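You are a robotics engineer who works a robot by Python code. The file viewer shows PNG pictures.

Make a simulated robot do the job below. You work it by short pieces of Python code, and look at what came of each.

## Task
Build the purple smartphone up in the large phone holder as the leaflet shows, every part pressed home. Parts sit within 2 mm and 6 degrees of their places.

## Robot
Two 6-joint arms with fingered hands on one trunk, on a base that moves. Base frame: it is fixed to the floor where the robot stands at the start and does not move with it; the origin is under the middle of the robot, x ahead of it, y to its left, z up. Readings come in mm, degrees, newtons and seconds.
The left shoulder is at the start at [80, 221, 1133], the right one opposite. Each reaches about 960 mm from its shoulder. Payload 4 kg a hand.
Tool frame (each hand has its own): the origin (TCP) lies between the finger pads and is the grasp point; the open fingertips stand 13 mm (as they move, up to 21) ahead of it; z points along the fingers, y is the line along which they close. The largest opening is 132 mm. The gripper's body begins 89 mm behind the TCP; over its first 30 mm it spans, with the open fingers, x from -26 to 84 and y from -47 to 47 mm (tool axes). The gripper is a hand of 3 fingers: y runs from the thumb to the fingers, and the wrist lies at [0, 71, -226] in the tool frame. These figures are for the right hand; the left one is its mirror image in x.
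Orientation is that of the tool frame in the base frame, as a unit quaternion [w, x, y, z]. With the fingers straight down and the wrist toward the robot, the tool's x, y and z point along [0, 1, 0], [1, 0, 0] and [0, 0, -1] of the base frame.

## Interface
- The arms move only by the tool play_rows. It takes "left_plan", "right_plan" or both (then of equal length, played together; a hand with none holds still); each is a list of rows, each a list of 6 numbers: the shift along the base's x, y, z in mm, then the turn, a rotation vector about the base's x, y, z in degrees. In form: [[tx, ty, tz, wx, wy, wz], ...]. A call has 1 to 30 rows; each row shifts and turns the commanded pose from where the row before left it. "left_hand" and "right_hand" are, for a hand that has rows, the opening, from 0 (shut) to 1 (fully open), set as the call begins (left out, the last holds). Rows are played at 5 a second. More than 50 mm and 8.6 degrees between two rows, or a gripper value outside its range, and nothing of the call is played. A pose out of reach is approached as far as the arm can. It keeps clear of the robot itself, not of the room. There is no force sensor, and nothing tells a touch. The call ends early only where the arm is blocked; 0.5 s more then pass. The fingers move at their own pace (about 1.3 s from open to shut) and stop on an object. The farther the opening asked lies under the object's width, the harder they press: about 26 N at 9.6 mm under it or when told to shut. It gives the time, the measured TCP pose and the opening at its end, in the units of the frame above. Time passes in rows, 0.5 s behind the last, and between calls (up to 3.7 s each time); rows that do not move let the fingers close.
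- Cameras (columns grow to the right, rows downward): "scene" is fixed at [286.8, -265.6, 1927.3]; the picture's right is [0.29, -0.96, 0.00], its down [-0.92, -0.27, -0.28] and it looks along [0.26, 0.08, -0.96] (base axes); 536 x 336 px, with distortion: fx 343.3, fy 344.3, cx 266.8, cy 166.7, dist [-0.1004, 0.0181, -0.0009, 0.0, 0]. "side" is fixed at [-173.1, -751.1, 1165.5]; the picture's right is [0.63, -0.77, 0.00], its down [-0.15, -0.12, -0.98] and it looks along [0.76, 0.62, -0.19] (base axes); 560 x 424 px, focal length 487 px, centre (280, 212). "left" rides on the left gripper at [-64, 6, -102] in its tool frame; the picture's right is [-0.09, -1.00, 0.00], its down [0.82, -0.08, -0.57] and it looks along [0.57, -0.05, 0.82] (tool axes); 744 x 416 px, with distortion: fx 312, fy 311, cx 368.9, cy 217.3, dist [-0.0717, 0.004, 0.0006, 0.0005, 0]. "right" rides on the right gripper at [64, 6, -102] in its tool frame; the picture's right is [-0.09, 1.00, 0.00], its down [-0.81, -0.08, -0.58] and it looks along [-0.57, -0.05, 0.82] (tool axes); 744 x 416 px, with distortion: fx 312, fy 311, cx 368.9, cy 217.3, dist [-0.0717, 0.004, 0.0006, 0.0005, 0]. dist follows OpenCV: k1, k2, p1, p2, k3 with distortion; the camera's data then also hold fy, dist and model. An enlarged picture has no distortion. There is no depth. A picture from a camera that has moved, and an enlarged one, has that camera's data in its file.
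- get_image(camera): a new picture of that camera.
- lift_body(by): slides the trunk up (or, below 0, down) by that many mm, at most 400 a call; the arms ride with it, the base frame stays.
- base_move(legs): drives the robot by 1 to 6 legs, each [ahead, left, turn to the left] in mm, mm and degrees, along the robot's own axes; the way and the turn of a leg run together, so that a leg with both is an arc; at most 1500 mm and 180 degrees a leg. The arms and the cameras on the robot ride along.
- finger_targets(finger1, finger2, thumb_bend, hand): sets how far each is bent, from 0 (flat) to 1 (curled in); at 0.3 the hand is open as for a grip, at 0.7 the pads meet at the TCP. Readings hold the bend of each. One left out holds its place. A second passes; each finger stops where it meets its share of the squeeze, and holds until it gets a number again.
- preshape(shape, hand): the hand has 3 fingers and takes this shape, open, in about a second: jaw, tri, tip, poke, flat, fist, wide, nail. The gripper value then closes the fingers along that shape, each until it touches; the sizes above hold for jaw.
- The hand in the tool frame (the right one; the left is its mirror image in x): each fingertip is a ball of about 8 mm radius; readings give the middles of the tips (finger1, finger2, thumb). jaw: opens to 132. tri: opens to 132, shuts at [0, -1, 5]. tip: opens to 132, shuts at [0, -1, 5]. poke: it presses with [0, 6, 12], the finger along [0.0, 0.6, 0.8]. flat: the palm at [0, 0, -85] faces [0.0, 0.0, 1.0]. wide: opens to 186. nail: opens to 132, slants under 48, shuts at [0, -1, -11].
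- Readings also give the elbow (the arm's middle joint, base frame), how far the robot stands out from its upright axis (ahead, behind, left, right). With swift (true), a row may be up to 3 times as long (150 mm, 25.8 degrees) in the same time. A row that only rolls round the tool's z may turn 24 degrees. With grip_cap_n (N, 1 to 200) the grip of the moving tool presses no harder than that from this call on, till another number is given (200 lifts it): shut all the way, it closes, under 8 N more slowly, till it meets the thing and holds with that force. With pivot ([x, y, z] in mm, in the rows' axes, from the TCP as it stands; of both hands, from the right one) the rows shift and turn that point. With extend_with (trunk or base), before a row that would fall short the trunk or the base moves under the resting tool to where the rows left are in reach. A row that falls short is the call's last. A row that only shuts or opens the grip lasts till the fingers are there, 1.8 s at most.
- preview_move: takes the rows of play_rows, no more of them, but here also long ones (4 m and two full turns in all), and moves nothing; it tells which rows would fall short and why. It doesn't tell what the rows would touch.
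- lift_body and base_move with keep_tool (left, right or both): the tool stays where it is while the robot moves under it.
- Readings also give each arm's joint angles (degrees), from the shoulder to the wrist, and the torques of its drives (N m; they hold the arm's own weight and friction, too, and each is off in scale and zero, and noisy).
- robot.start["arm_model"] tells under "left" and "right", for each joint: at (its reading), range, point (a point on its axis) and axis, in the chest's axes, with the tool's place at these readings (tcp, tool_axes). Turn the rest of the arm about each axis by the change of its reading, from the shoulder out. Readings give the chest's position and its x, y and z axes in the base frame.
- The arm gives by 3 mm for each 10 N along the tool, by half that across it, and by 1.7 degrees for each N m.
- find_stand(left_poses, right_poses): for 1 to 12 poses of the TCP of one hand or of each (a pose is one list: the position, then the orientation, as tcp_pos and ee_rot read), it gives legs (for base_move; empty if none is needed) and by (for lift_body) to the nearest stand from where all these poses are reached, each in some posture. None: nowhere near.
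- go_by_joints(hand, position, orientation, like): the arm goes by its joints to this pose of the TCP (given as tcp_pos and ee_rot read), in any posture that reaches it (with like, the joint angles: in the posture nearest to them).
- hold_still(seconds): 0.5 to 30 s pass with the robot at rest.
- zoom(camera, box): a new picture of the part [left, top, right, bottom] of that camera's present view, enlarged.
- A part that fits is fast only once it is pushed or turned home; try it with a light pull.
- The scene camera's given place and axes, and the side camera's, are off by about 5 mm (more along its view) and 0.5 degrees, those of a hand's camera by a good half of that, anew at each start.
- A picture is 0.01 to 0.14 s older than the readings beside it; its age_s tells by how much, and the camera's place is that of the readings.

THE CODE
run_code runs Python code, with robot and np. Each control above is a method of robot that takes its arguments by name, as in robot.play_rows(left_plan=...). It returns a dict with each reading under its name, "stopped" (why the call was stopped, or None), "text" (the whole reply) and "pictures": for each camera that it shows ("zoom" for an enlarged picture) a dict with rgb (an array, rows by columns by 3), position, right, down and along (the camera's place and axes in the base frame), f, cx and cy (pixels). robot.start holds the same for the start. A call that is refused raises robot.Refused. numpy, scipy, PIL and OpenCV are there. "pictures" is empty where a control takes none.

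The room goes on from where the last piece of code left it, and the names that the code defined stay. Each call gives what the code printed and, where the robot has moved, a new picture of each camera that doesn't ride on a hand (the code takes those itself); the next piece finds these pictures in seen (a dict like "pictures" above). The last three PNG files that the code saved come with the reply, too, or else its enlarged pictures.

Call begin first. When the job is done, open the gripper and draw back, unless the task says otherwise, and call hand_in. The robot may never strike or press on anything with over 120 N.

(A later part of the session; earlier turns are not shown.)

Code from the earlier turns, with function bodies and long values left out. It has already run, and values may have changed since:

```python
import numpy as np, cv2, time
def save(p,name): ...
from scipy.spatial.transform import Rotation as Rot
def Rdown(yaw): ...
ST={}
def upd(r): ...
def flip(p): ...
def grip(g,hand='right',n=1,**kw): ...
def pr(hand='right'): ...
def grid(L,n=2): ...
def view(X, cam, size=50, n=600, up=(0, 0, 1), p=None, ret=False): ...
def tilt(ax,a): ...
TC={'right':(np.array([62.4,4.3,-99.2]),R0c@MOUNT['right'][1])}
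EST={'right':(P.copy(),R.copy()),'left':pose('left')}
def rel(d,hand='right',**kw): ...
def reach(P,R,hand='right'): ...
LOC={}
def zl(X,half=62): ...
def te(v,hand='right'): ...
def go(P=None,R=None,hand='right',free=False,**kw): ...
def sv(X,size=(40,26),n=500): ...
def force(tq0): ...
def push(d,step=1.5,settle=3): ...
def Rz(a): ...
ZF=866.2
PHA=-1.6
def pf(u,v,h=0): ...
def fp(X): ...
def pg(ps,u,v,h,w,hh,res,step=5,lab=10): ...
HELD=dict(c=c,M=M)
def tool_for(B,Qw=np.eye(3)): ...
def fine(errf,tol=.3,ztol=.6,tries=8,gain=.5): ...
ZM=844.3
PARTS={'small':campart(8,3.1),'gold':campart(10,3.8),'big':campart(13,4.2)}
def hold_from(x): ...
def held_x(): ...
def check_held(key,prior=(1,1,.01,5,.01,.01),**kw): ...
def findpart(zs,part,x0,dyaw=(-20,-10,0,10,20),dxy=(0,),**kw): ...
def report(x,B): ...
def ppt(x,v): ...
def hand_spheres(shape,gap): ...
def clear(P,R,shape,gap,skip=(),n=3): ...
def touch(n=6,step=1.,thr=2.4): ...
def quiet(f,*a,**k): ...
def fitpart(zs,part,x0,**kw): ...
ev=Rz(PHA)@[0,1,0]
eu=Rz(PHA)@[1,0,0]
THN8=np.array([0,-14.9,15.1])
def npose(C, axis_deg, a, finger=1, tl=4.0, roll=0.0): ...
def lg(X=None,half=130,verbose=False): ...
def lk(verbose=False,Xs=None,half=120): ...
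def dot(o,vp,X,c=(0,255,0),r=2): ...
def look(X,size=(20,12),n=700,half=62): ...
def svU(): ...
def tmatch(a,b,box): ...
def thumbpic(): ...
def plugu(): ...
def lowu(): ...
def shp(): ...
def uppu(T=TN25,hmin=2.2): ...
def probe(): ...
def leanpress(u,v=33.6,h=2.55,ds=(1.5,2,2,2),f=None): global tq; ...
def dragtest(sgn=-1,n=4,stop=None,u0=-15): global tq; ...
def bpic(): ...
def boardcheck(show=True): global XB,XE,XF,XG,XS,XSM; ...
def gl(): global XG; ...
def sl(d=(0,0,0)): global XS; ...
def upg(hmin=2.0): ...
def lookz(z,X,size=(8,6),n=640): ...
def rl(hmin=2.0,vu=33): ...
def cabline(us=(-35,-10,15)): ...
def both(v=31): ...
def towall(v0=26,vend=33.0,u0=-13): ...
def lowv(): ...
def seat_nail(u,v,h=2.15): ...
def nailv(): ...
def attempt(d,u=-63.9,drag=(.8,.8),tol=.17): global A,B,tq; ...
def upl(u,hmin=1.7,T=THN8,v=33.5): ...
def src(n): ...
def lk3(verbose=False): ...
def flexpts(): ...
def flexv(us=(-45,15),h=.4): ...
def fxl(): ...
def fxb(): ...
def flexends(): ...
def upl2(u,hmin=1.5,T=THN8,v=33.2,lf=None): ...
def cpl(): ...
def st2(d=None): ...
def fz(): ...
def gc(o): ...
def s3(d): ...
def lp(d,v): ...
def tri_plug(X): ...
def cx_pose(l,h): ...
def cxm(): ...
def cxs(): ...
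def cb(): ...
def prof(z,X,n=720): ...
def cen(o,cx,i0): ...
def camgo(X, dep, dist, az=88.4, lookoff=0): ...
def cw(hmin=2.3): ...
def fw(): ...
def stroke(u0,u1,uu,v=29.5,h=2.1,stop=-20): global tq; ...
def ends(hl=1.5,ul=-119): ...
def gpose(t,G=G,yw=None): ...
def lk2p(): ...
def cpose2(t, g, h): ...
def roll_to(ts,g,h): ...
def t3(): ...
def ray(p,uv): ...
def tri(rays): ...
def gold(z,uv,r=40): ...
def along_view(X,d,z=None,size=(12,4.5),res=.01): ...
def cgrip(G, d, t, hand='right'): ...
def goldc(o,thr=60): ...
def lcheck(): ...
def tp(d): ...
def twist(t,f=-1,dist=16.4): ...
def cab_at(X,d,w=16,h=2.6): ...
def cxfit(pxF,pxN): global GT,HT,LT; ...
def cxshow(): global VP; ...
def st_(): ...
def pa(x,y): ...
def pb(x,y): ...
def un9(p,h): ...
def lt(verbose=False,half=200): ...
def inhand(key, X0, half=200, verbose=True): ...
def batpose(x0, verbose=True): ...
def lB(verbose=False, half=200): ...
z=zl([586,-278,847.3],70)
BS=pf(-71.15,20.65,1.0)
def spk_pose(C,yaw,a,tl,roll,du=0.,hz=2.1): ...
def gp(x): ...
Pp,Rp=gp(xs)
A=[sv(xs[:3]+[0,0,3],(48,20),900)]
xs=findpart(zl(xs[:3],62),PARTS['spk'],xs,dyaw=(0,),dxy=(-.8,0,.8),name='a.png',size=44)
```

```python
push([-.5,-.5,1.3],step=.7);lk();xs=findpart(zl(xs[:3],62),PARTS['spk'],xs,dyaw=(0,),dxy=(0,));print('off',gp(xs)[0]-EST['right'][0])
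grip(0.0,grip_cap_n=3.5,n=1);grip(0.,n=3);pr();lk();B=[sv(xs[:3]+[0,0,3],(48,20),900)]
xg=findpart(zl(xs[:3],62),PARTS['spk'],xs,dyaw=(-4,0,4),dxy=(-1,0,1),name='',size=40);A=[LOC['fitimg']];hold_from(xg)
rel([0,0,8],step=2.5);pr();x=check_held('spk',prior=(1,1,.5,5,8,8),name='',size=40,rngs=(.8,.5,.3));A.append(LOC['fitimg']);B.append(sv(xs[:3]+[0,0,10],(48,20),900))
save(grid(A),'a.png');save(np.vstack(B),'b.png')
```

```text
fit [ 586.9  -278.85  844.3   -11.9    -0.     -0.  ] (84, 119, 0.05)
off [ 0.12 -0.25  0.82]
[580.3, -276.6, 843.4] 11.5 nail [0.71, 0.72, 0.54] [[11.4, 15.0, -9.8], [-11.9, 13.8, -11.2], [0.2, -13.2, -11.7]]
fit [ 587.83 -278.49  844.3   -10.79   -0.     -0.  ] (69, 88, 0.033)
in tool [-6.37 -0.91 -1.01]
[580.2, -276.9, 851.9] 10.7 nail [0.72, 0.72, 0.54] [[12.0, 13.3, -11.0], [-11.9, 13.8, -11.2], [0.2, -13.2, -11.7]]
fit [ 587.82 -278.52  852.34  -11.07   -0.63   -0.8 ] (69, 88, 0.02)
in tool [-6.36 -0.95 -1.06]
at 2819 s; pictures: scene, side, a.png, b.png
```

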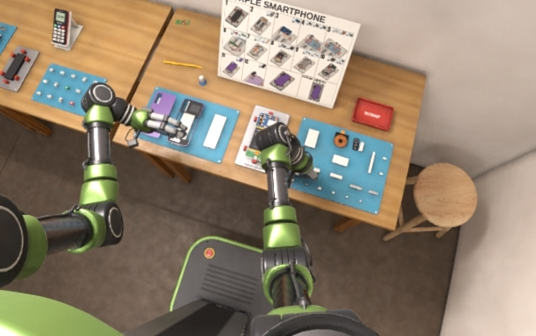

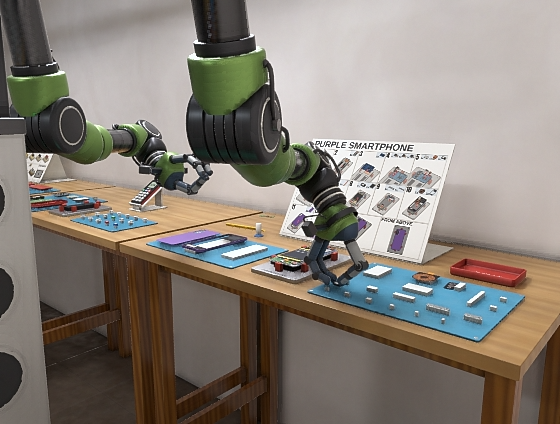

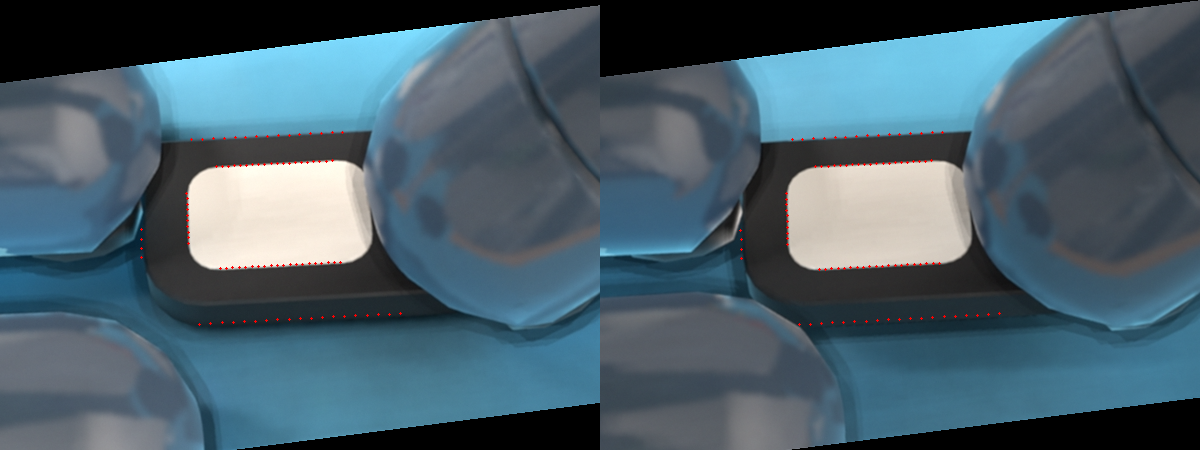

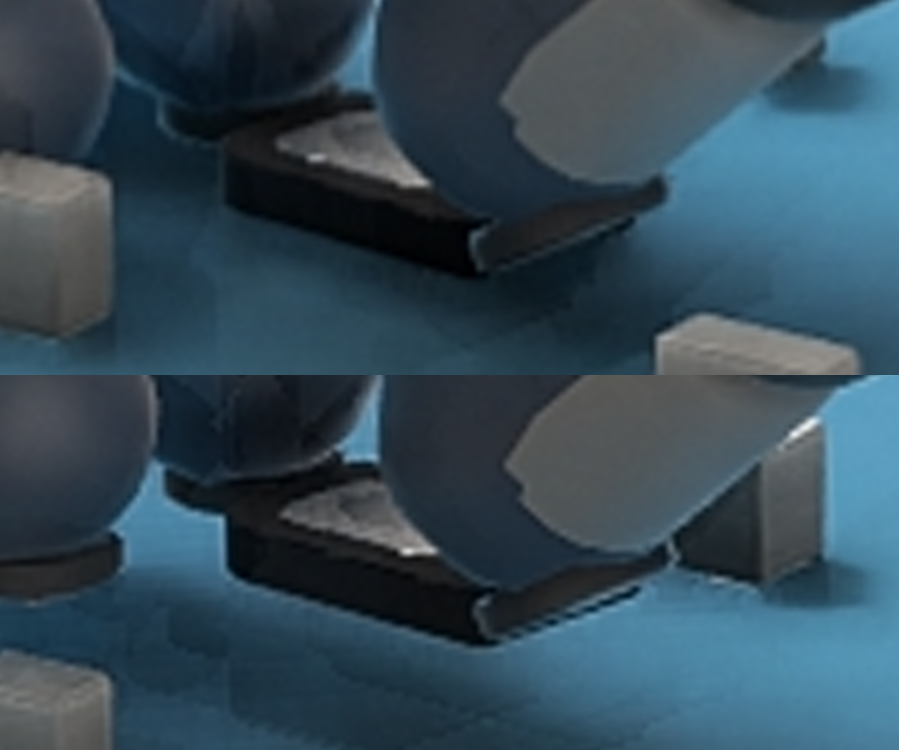

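```python
d=HELD['c']-TC['right'][0];HELD['c']=HELD['c']-d/np.linalg.norm(d)*1.0
Qw=Rz(PHA)@Rot.from_rotvec([1.,0,0],degrees=True).as_matrix()
rel([0,0,32],step=10,settle=0);Pt,Rt=tool_for(BS,Qw);print(reach(Pt,Rt)[0],clear(Pt+[0,0,1.2],Rt,'nail',11,skip=('spk',)),clear(Pt+[0,0,1.2],Rt,'nail',16,skip=('spk',)))
go(Pt+[0,0,20],Rt,step=14);go(Pt+[0,0,10],Rt,step=5);pr()
for f in (lB,lg):
    try: f(verbose=True);print(fp(held_x()[:3]),held_x()[3:])
    except Exception as e: print(e)
x=fitpart(zl(te(HELD['c']),62),PARTS['spk'],held_x(),prior=(1,1,.01,5,.01,.01),name='a.png',size=44,rngs=(.8,.5,.3));report(x,BS)
save(flip(LOC['p']),'c.png')
vp=view(BS+[0,0,7],'side',(56,32),1000,ret=True);o=vp['rgb'].copy();dot(o,vp,[ppt(x,p)+[0,0,1.2] for p in ([-6,-10.2,0],[-6,-10.2,3],[-6.3,6,0],[-6.3,6,3],[0,1.5,3])],(255,0,0));save(o,'b.png')
```

```text
11.554348086480672 [(-1.1, 'cx_l', 'f2n'), (-0.7, 'wallL', 'f2n'), (-0.2, 'wallB', 'thn')] [(-1.3, 'usb', 'thn'), (-0.7, 'wallL', 'f2n'), (-0.5, 'cx_l', 'f2n')]
[594.6, -111.7, 875.8] 9.9 nail [0.72, 0.72, 0.54] [[12.0, 13.3, -11.0], [-11.9, 13.8, -11.2], [-0.6, -13.3, -11.0]]
loc n 38 [-1.02  0.81  0.38  0.01  0.   -0.  ] res 0.019
[-72.19  21.44  11.35] [-1.54  0.24  1.22]
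loc n 14 [ 0.12  0.09 -0.   -0.01  0.   -0.02] res 0.023
[-72.08  21.51  11.35] [-1.56  0.24  1.21]
fit [ 601.3  -112.34  877.55   -3.58    0.24    1.21] (77, 88, 0.022)
off u,v [-0.96  0.5 ] yaw -2.0
at 2825 s; pictures: scene, side, a.png, c.png, b.png
```

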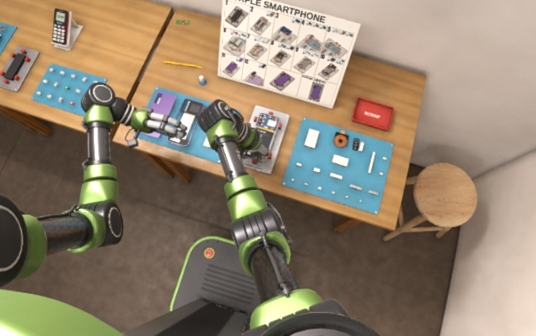

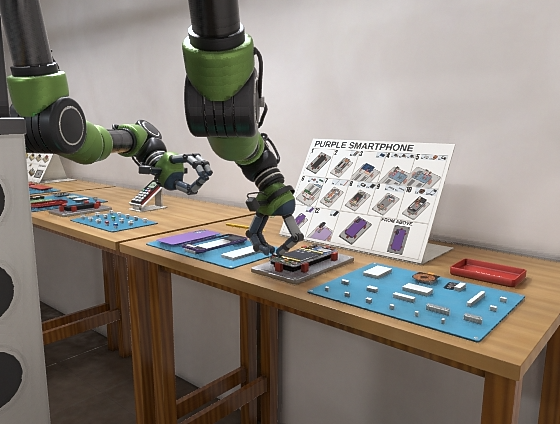

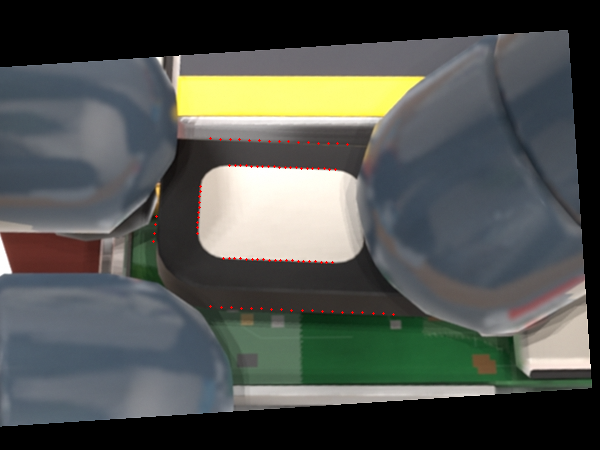

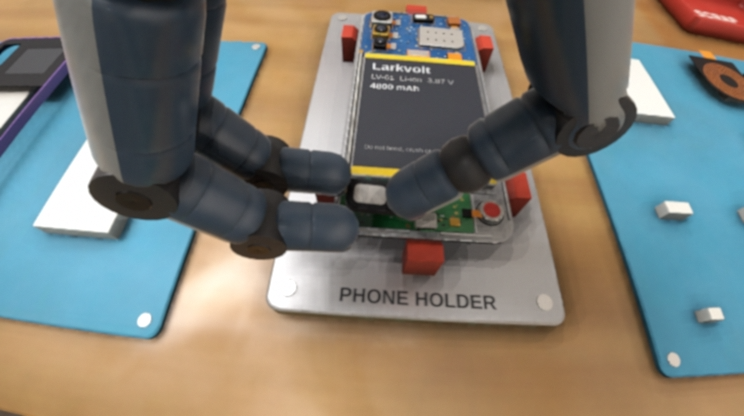

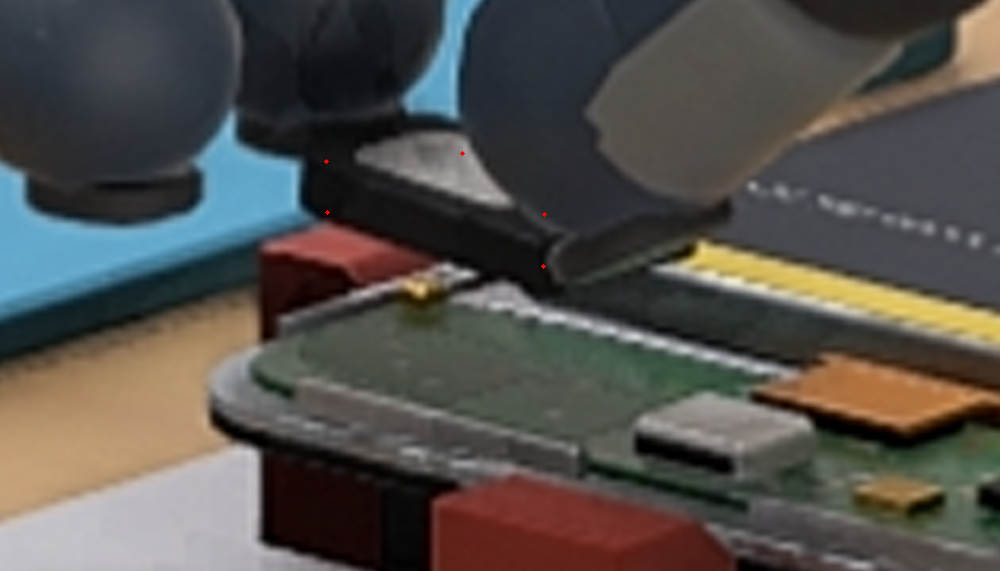

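```python
hold_from(x);d=HELD['c']-TC['right'][0];HELD['c']=HELD['c']+d/np.linalg.norm(d)*.9
Pt,Rt=tool_for(BS,Qw);print(clear(Pt+[0,0,1.3],Rt,'nail',11,skip=('spk',)),clear(Pt+[0,0,1.3],Rt,'nail',16,skip=('spk',)))
go(Pt+[0,0,5],Rt,step=3,astep=1);lB();x=fitpart(zl(te(HELD['c']),62),PARTS['spk'],held_x(),prior=(1,1,.01,5,.01,.01),rngs=(.8,.5,.3));report(x,BS);hold_from(x)
Pt,Rt=tool_for(BS,Qw);go(Pt+[0,0,2.8],Rt,step=2,astep=1);tq=ST['right_joint torques']
fine(lambda:(lB() and BS+[0,0,1.5]-te(HELD['c'])),tol=.3,ztol=.35,gain=.65,tries=6);print(force(tq))
x=fitpart(zl(te(HELD['c']),62),PARTS['spk'],held_x(),prior=(1,1,.01,5,.01,.01),name='a.png',size=44,rngs=(.8,.5,.3));report(x,BS)
vp=view(BS+[0,0,3],'side',(56,28),1000,ret=True);o=vp['rgb'].copy();dot(o,vp,[ppt(x,p)+[0,0,1.2] for p in ([-6,-10.2,0],[-6,-10.2,3],[-6.3,6,0],[-6.3,6,3],[0,1.5,3])]+[pf(-62.8,33.2,1.7+1.2),pf(-76,0,4.2+1.2)],(255,0,0));save(o,'b.png')
```

```text
in tool [-5.7  -1.25 -1.86]
[(-0.2, 'cx_l', 'f2n'), (0.2, 'wallL', 'f2n'), (0.4, 'usb', 'thn')] [(-0.5, 'usb', 'thn'), (0.1, 'wallL', 'f2n'), (0.3, 'cx_l', 'f2n')]
fit [ 603.2  -112.42  872.74   -1.84   -0.19    0.82] (67, 88, 0.024)
off u,v [0.93 0.48] yaw -0.2
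in tool [-6.24 -1.17 -1.13]
  e [ 0.62 -0.7  -0.95];  e [-0.14  0.5  -0.05];  e [-0.01 -0.08 -0.44];  e [-0.05 -0.09 -0.44];  e [0.58 0.45 0.16];  e [-0.38 -0.54 -0.  ];
-0.47469244461690857
fit [ 602.59 -112.16  868.7     1.56   -0.1     0.7 ] (70, 87, 0.014)
off u,v [0.31 0.72] yaw 3.2
at 2832 s; pictures: scene, side, a.png, b.png
```

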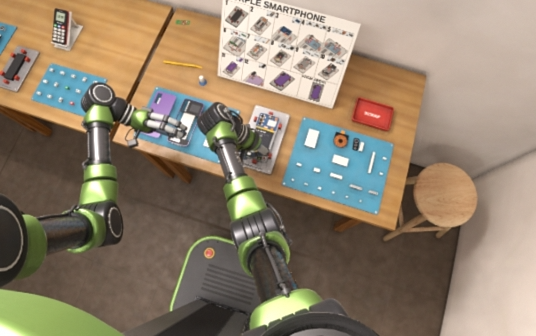

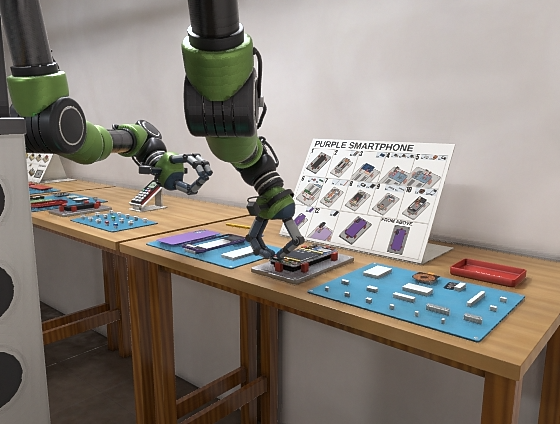

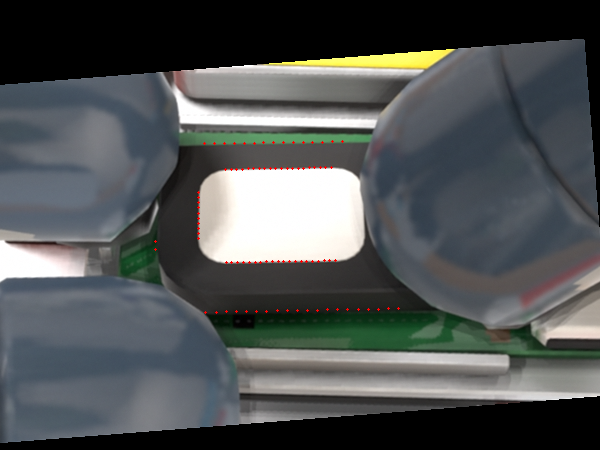

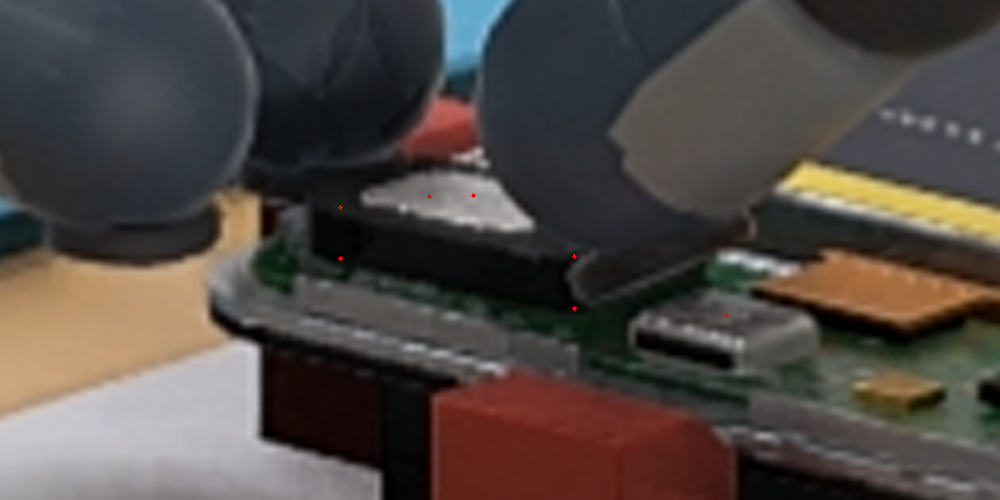

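```python
hold_from(x);Pt,Rt=tool_for(BS+[0,0,1.7]-ev*.1,Rz(PHA+.4)@Rot.from_rotvec([.8,0,0],degrees=True).as_matrix());go(Pt,Rt,step=.5,astep=1);lB()
x=fitpart(zl(te(HELD['c']),62),PARTS['spk'],held_x(),prior=(1,1,.01,5,.01,.01),rngs=(.8,.5,.3));report(x,BS);print(fp(x[:3]))
if abs(x[3]-PHA)<2.2 and np.abs((fp(x[:3])-fp(BS))[:2]).max()<1:
    upd(robot.finger_targets(finger1=.69,finger2=.69,hand='right'));pr();push(list(-ev*.6+[0,0,.5]),step=.8,settle=0);push([0,0,8],step=2,settle=0);rel([0,0,14],step=6)
    upd(robot.preshape(shape='jaw',hand='right'));go(pf(-52,14,28),Rdown(95),step=8,right_hand=.5);lB()
    x=findpart(zl(BS,62),PARTS['spk'],np.r_[BS,PHA],dyaw=(-6,0,6),dxy=(-1.5,0,1.5),name='a.png',size=44);report(x,BS)
    save(pg(zl(pf(-68,14,2),150),-68,14,2,60,32,.05,2,10),'b.png')
else: save(LOC['p'],'a.png')
```

```text
in tool [-6.22 -0.99 -1.14]
fit [ 601.98 -113.35  869.34   -1.42    0.14    0.97] (68, 89, 0.02)
off u,v [-0.26 -0.48] yaw 0.2
[-71.41  20.17   3.14]
[595.1, -113.1, 869.0] 12.6 fingers [0.73, 0.72, 0.53] [[12.2, 9.9, -8.9], [-12.3, 13.1, -8.6], [0.1, -15.4, -11.7]]
fit [ 603.37 -113.9   867.2     9.24   -0.      0.  ] (77, 140, 0.084)
off u,v [ 1.14 -1.  ] yaw 10.8
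at 2840 s; pictures: scene, side, a.png, b.png
```

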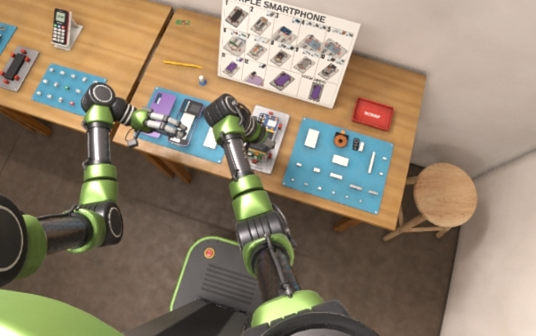

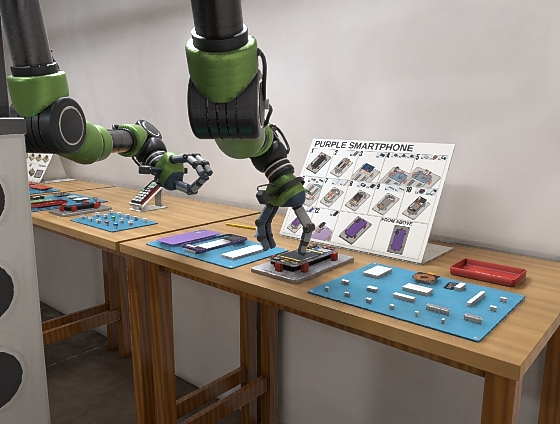

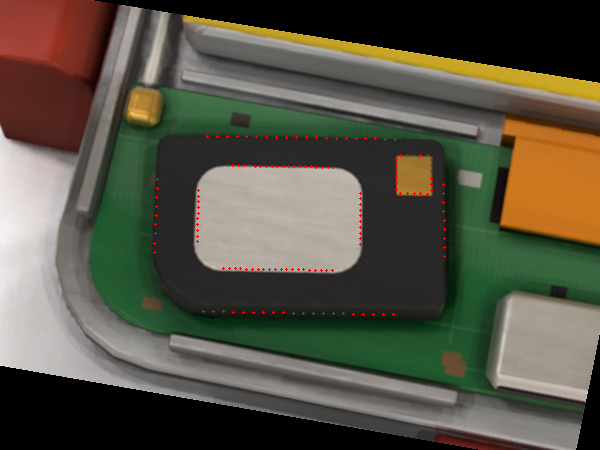

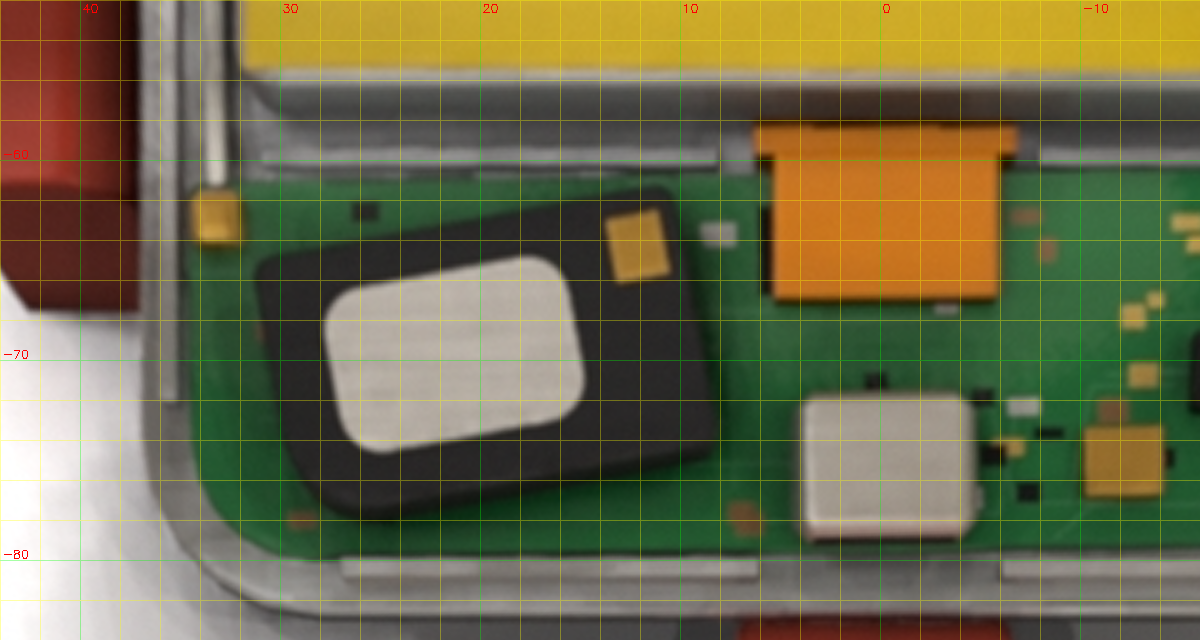

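```python
xs=x.copy();Rq=Rdown(178.4)@tilt('x',-5);cor=fp(ppt(xs,[6.3,-9.6,0]));print(cor)
top=pf(-60.0,13.3,2.7);Pp=top-Rq@THN8;print(reach(Pp,Rq)[0],clear(Pp,Rq,'jaw',10.6,skip=('spk',),n=4),clear(Pp-eu*4,Rq,'jaw',10.6,skip=('spk',),n=4))
go(Pp+[0,0,24],Rq,step=10,astep=8,right_hand=.08);go(Pp+[0,0,8],Rq,step=6)
for f in (lB,lg):
    try: f(verbose=True);print(fp(te(THN8)))
    except Exception as e: print(e)
xs=findpart(zl(BS,62),PARTS['spk'],xs,dyaw=(0,),dxy=(-1,0,1),name='a.png',size=44);report(xs,BS);save(flip(LOC['p']),'b.png')
```

```text
[-62.02  11.41   1.  ]
30.62803908281529 [(0.7, 'bat', 'th'), (1.8, 'gb', 'thn'), (2.3, 'cl6', 'f1n'), (2.5, 'flex_l', 'thn')] [(1.8, 'gb', 'thn'), (2.3, 'cl6', 'f1n'), (2.5, 'bat', 'th'), (2.5, 'flex_l', 'thn')]
loc n 38 [-0.03 -0.01 -0.07  0.05  0.   -0.04] res 0.009
[-59.96  13.3   10.72]
loc n 14 [ 0.07  0.1  -0.05  0.01 -0.01  0.02] res 0.015
[-59.89  13.41  10.68]
fit [ 603.14 -113.78  867.2     9.42   -0.      0.  ] (74, 91, 0.038)
off u,v [ 0.91 -0.88] yaw 11.0
at 2844 s; pictures: scene, side, a.png, b.png
```

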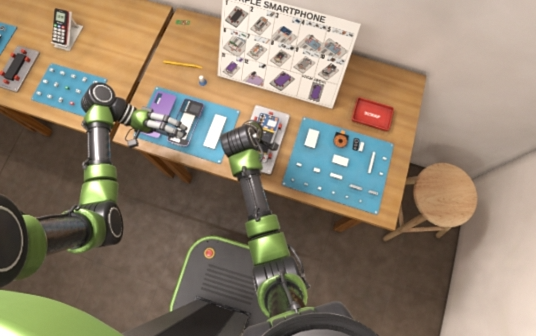

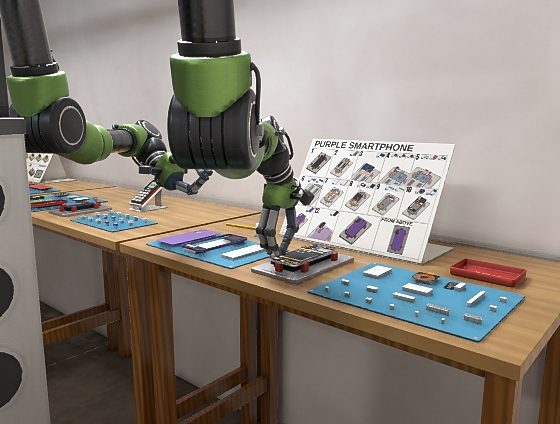

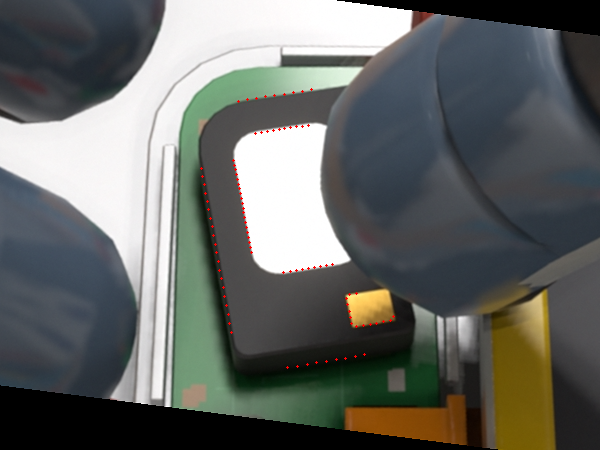

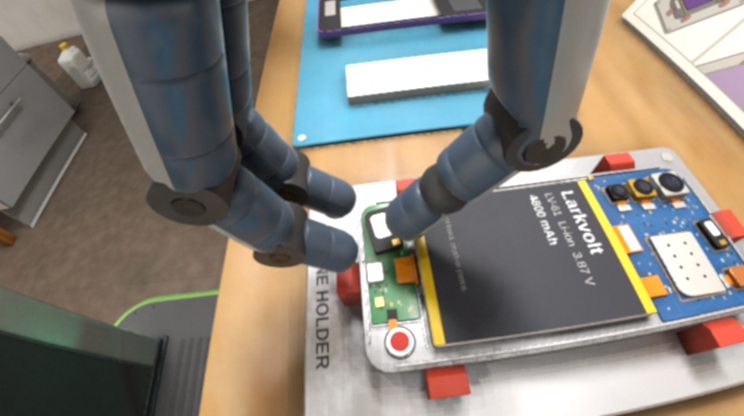

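```python
top=pf(-60.1,13.3,2.7);go(top-Rq@THN8+[0,0,2.6],Rq,step=3);lB();tq=ST['right_joint torques']
push(list((top-te(THN8))*[.8,.8,1]),step=1);lB();print(fp(te(THN8)),force(tq));A=[]
def sfit():
    global xs
    xs=quiet(findpart,zl(BS,62),PARTS['spk'],xs,dyaw=(-3,0),dxy=(-.6,0,.6),name='',size=44);A.append(LOC['fitimg'][:,100:500]);print('nail',fp(te(THN8)),end=' ');report(xs,BS)
sfit()
for k in range(7):
    c=fp(te(THN8));push(list(-eu*.8+[0,0,np.clip(2.7-c[2],-.3,.3)]),step=.8,settle=2);lB();sfit()
    o_=fp(xs[:3])-fp(BS)
    if xs[3]-PHA<2 or o_[0]<-1.0: break
save(grid((A[:1]+A[-2:]),3),'a.png')
```

```text
[-60.3   13.78   2.8 ] 1.1456859553573604
nail [-60.3   13.78   2.8 ] off u,v [ 0.93 -0.93] yaw 11.4
nail [-60.29  13.79   3.04] off u,v [ 0.88 -0.94] yaw 11.5
nail [-61.24  13.86   2.66] off u,v [ 0.91 -0.95] yaw 11.7
nail [-62.36  13.94   1.78] off u,v [ 0.01 -0.97] yaw 11.5
nail [-63.18  14.04   2.73] off u,v [-0.81 -0.75] yaw 11.4
nail [-63.91  14.1    2.51] off u,v [-1.1  -0.67] yaw 10.3
at 2852 s; pictures: scene, side, a.png
```

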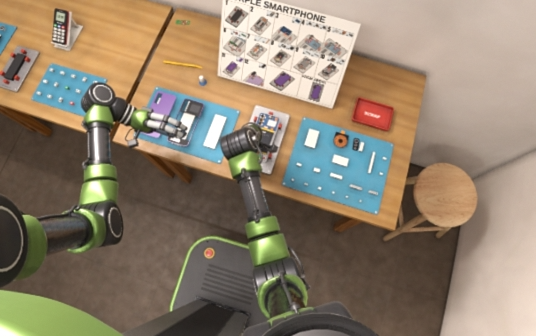

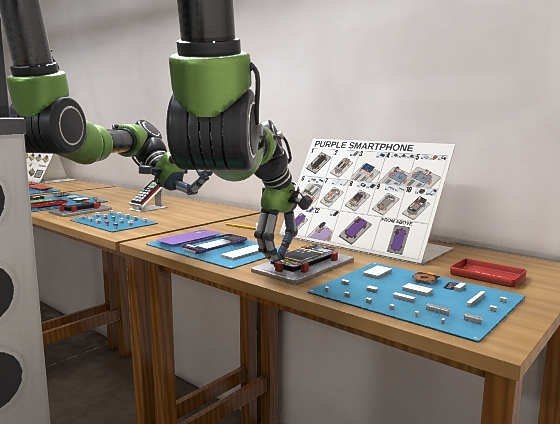

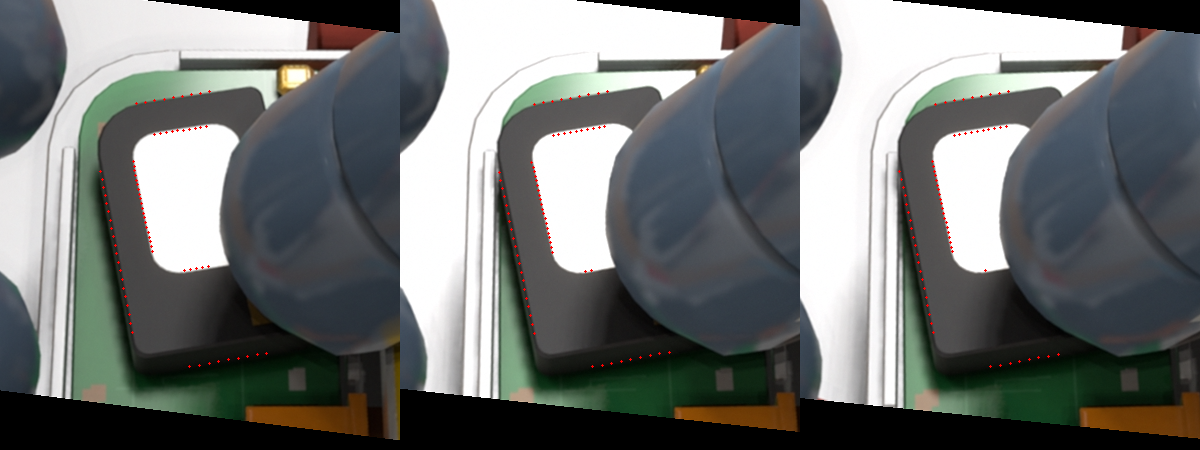

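```python
A=[]
for k in range(6):
    c=fp(te(THN8));push(list(-eu*.75+[0,0,np.clip(2.8-c[2],-.3,.3)]),step=.8,settle=2);lB();sfit()
    if xs[3]-PHA<2.2 or c[0]<-67: break
push(list(eu*1.2+[0,0,.8]),step=1,settle=0);push([0,0,6],step=2);lB();sfit();pr()
save(grid((A[:1]+A[-2:]),3),'a.png')
```

```text
nail [-64.44  13.58   3.09] off u,v [-0.36  0.08] yaw 9.7
nail [-64.74  13.36   2.68] off u,v [-0.33  0.08] yaw 9.8
nail [-64.78  13.36   2.63] off u,v [-0.35  0.08] yaw 9.8
nail [-65.68  13.36   3.43] off u,v [-0.31  0.04] yaw 9.6
nail [-65.28  13.34   2.99] off u,v [-0.36  0.06] yaw 9.2
nail [-65.18  13.37   2.8 ] off u,v [-0.36  0.08] yaw 9.1
nail [-67.03  13.72   8.68] off u,v [-2.17 -2.04] yaw 2.2
[592.6, -119.9, 891.7] 10.8 jaw [0.66, 0.67, 0.67] [[12.4, 13.1, 5.8], [-12.2, 12.1, 5.1], [-0.6, -14.3, 3.7]]
at 2861 s; pictures: scene, side, a.png
```

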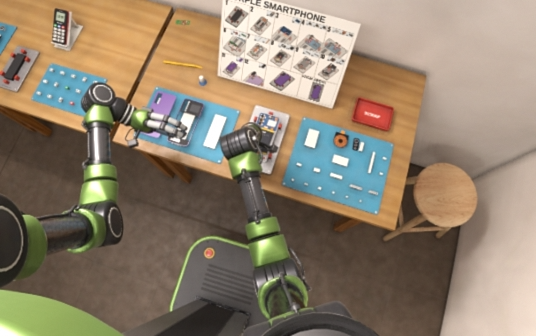

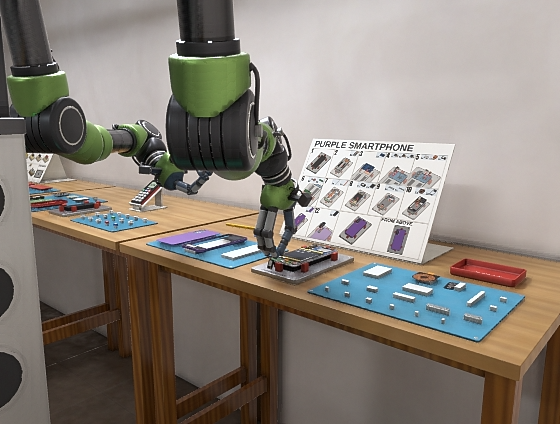

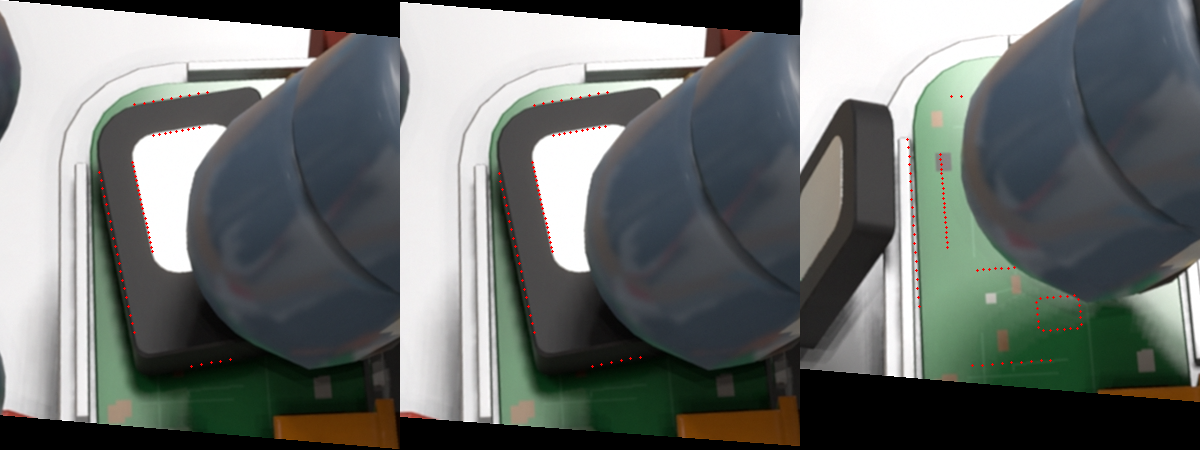

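```python
B=[sv(pf(-88,15,-4),(80,50),1000)];rel([0,0,20],step=5);grip(.4);lB();B.append(sv(pf(-88,15,-4),(80,50),1000));save(np.vstack(B),'b.png')
save(flip(zl(pf(-85,15,-3),130)),'a.png');save(pg(zl(pf(-68,0,1),170),-68,0,1,80,32,.06,2,10),'c.png')
```

```text
at 2863 s; pictures: scene, side, b.png, a.png, c.png
```

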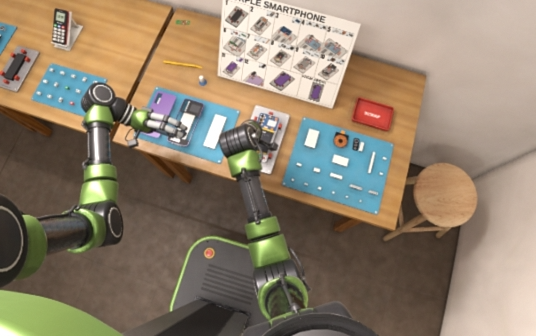

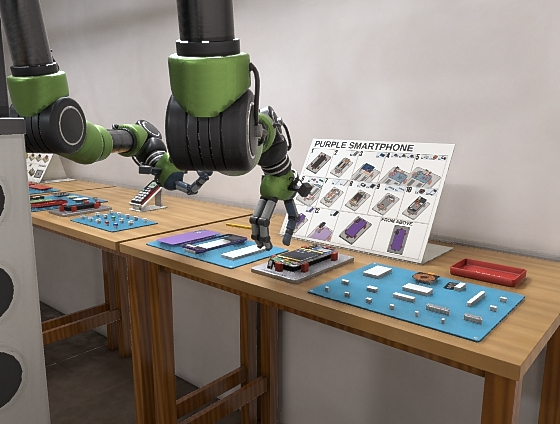

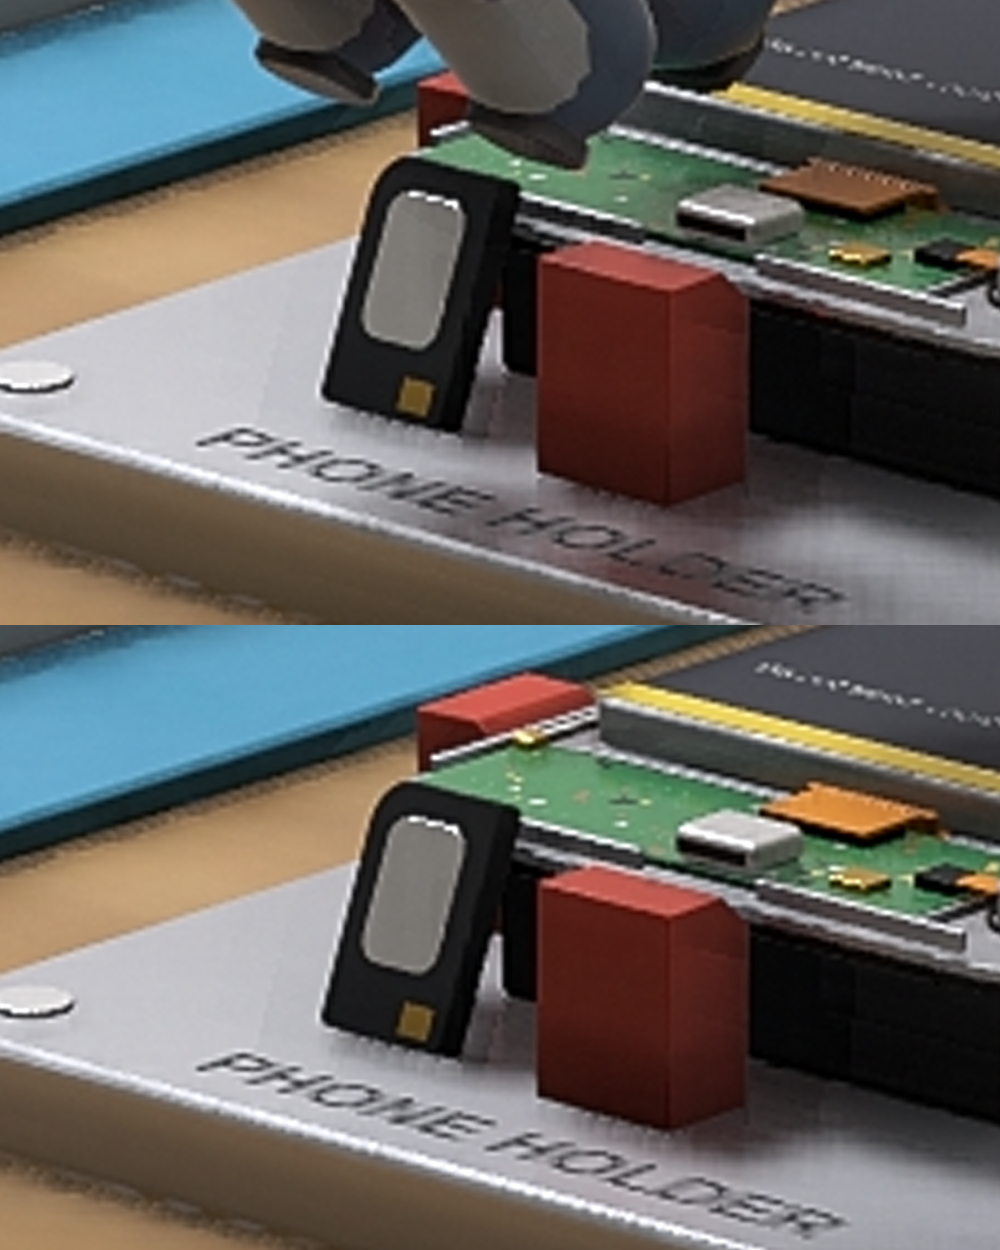

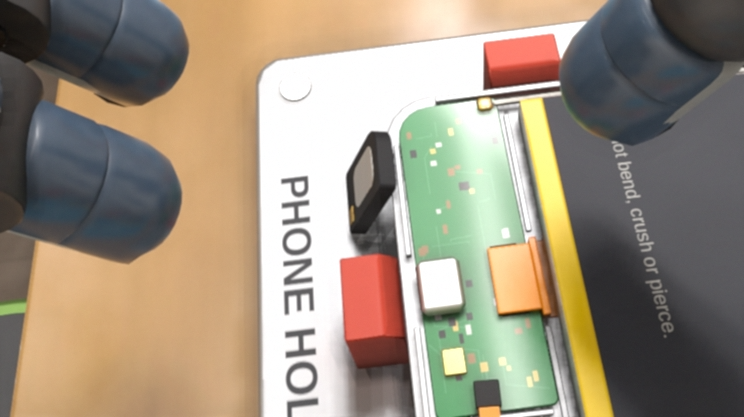

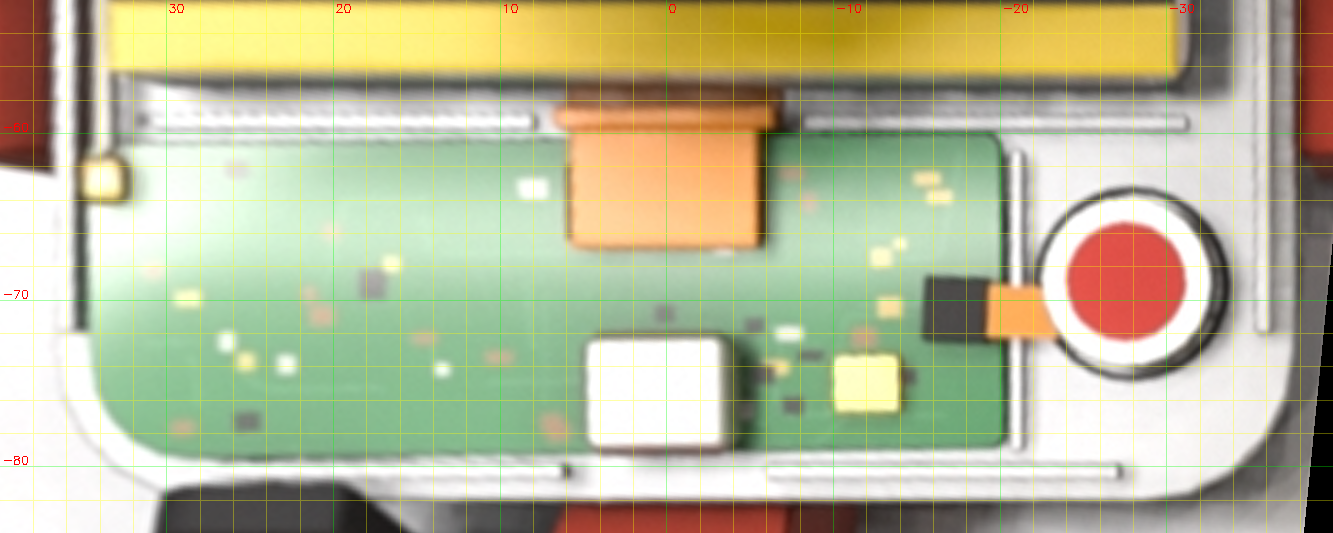

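```python
vp=view(pf(-88,15,-4),'side',(80,50),1000,ret=True)
def sray(px): c,d=ray(vp,px);return c-[0,0,1.2],d
for px in ((324,398),(440,429),(461,424)):
    c,d=sray(px);print(fp(c+d*(ZF-14.2-c[2])/d[2]))
o=look(pf(-86,22,-3),(34,26),900);vh=LOC['vp'];save(o,'a.png');save(vp['rgb'],'b.png')
```

```text
[-93.03  29.45 -14.2 ]
[-93.01  17.   -14.2 ]
[-90.92  16.6  -14.2 ]
at 2863 s; pictures: a.png, b.png
```

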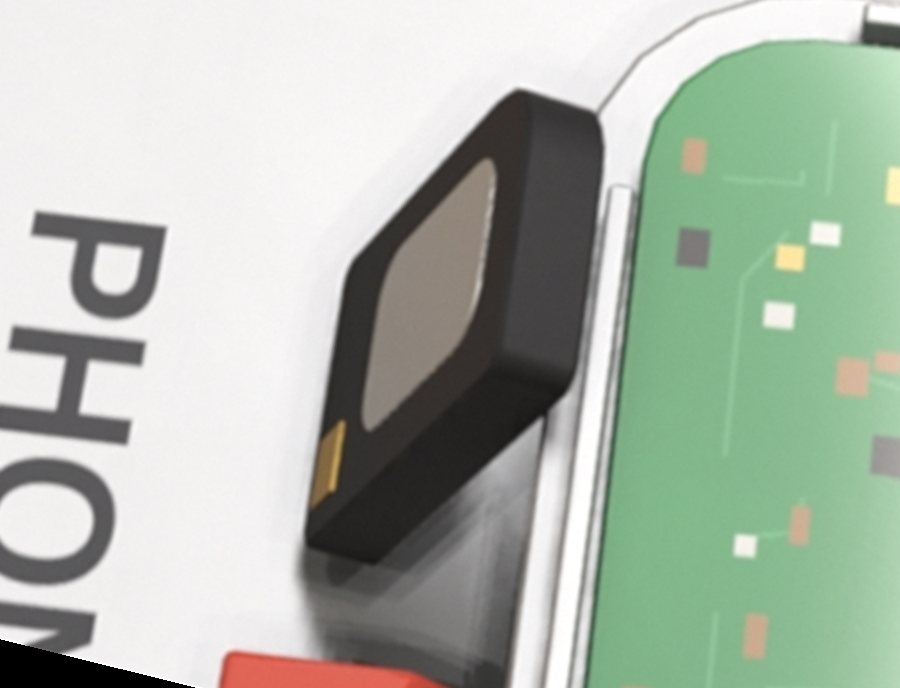

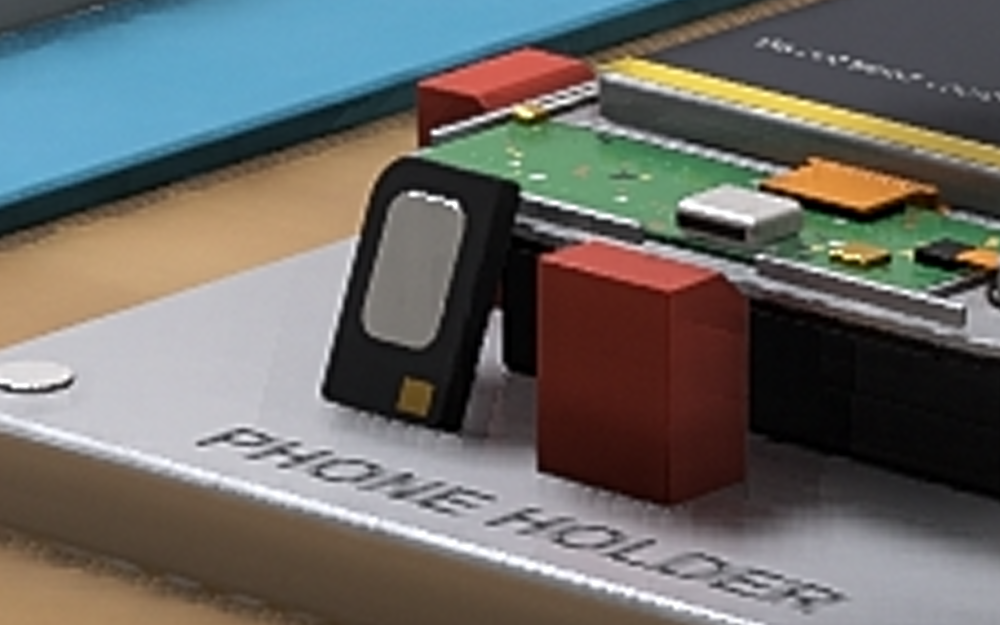

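```python
for a_,b_ in (((574,385),(518,186)),((497,358),(497,178)),((377,562),(461,424))):
    X,e=tri([ray(vh,a_),sray(b_)]);print(fp(X),e)
Rq=Rdown(92)@tilt('x',-6);top=pf(-84.5,22.5,7.0);Pp=top-Rq@THN8;print(reach(Pp,Rq)[0],clear(Pp-[0,0,4.6],Rq,'jaw',10.6,skip=('spk',),n=3))
go(Pp+[0,0,20],Rq,step=10,astep=8,right_hand=.08);lB();go(Pp+[0,0,2],Rq,step=5);lB();push(list(top-te(THN8)),step=1);lB();tq=ST['right_joint torques'];B=[]
for k in range(6):
    c=fp(te(THN8));rem=c[2]-2.3
    if rem<.3: break
    push(list(eu*.3+[0,0,-min(1.1,rem)]),step=.6,settle=2);lB();f=force(tq);print(fp(te(THN8)),round(f,1));B.append(sv(pf(-90,20,-5),(56,36),460))
    if f>4.5: break
B=(B+[B[-1]*0]*6)[:6];save(grid(B,3),'b.png')
```

```text
[-81.2   18.52   2.96] [0.42, 0.42]
[-83.96  18.48   4.31] [0.3, 0.3]
[-88.6   18.2  -15.24] [0.36, 0.36]
8.591750890178858 [(0.5, 'wallB', 'thn'), (1.9, 'gb', 'thn'), (2.5, 'floor', 'thn')]
off by [-0.4  -0.78 -2.87] [0.31 0.01 0.18] [-36.0, 17.0, 0.0, 71.2, -28.8, -106.5, -59.8]
[-84.36  21.87   5.95] -1.1
[-84.06  21.69   4.85] -1.9
[-83.87  21.88   4.05] -1.4
[-83.7   21.66   3.46] 0.4
[-83.58  21.55   3.54] 1.6
[-83.62  22.1    3.62] 4.0
at 2874 s; pictures: scene, side, b.png
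```

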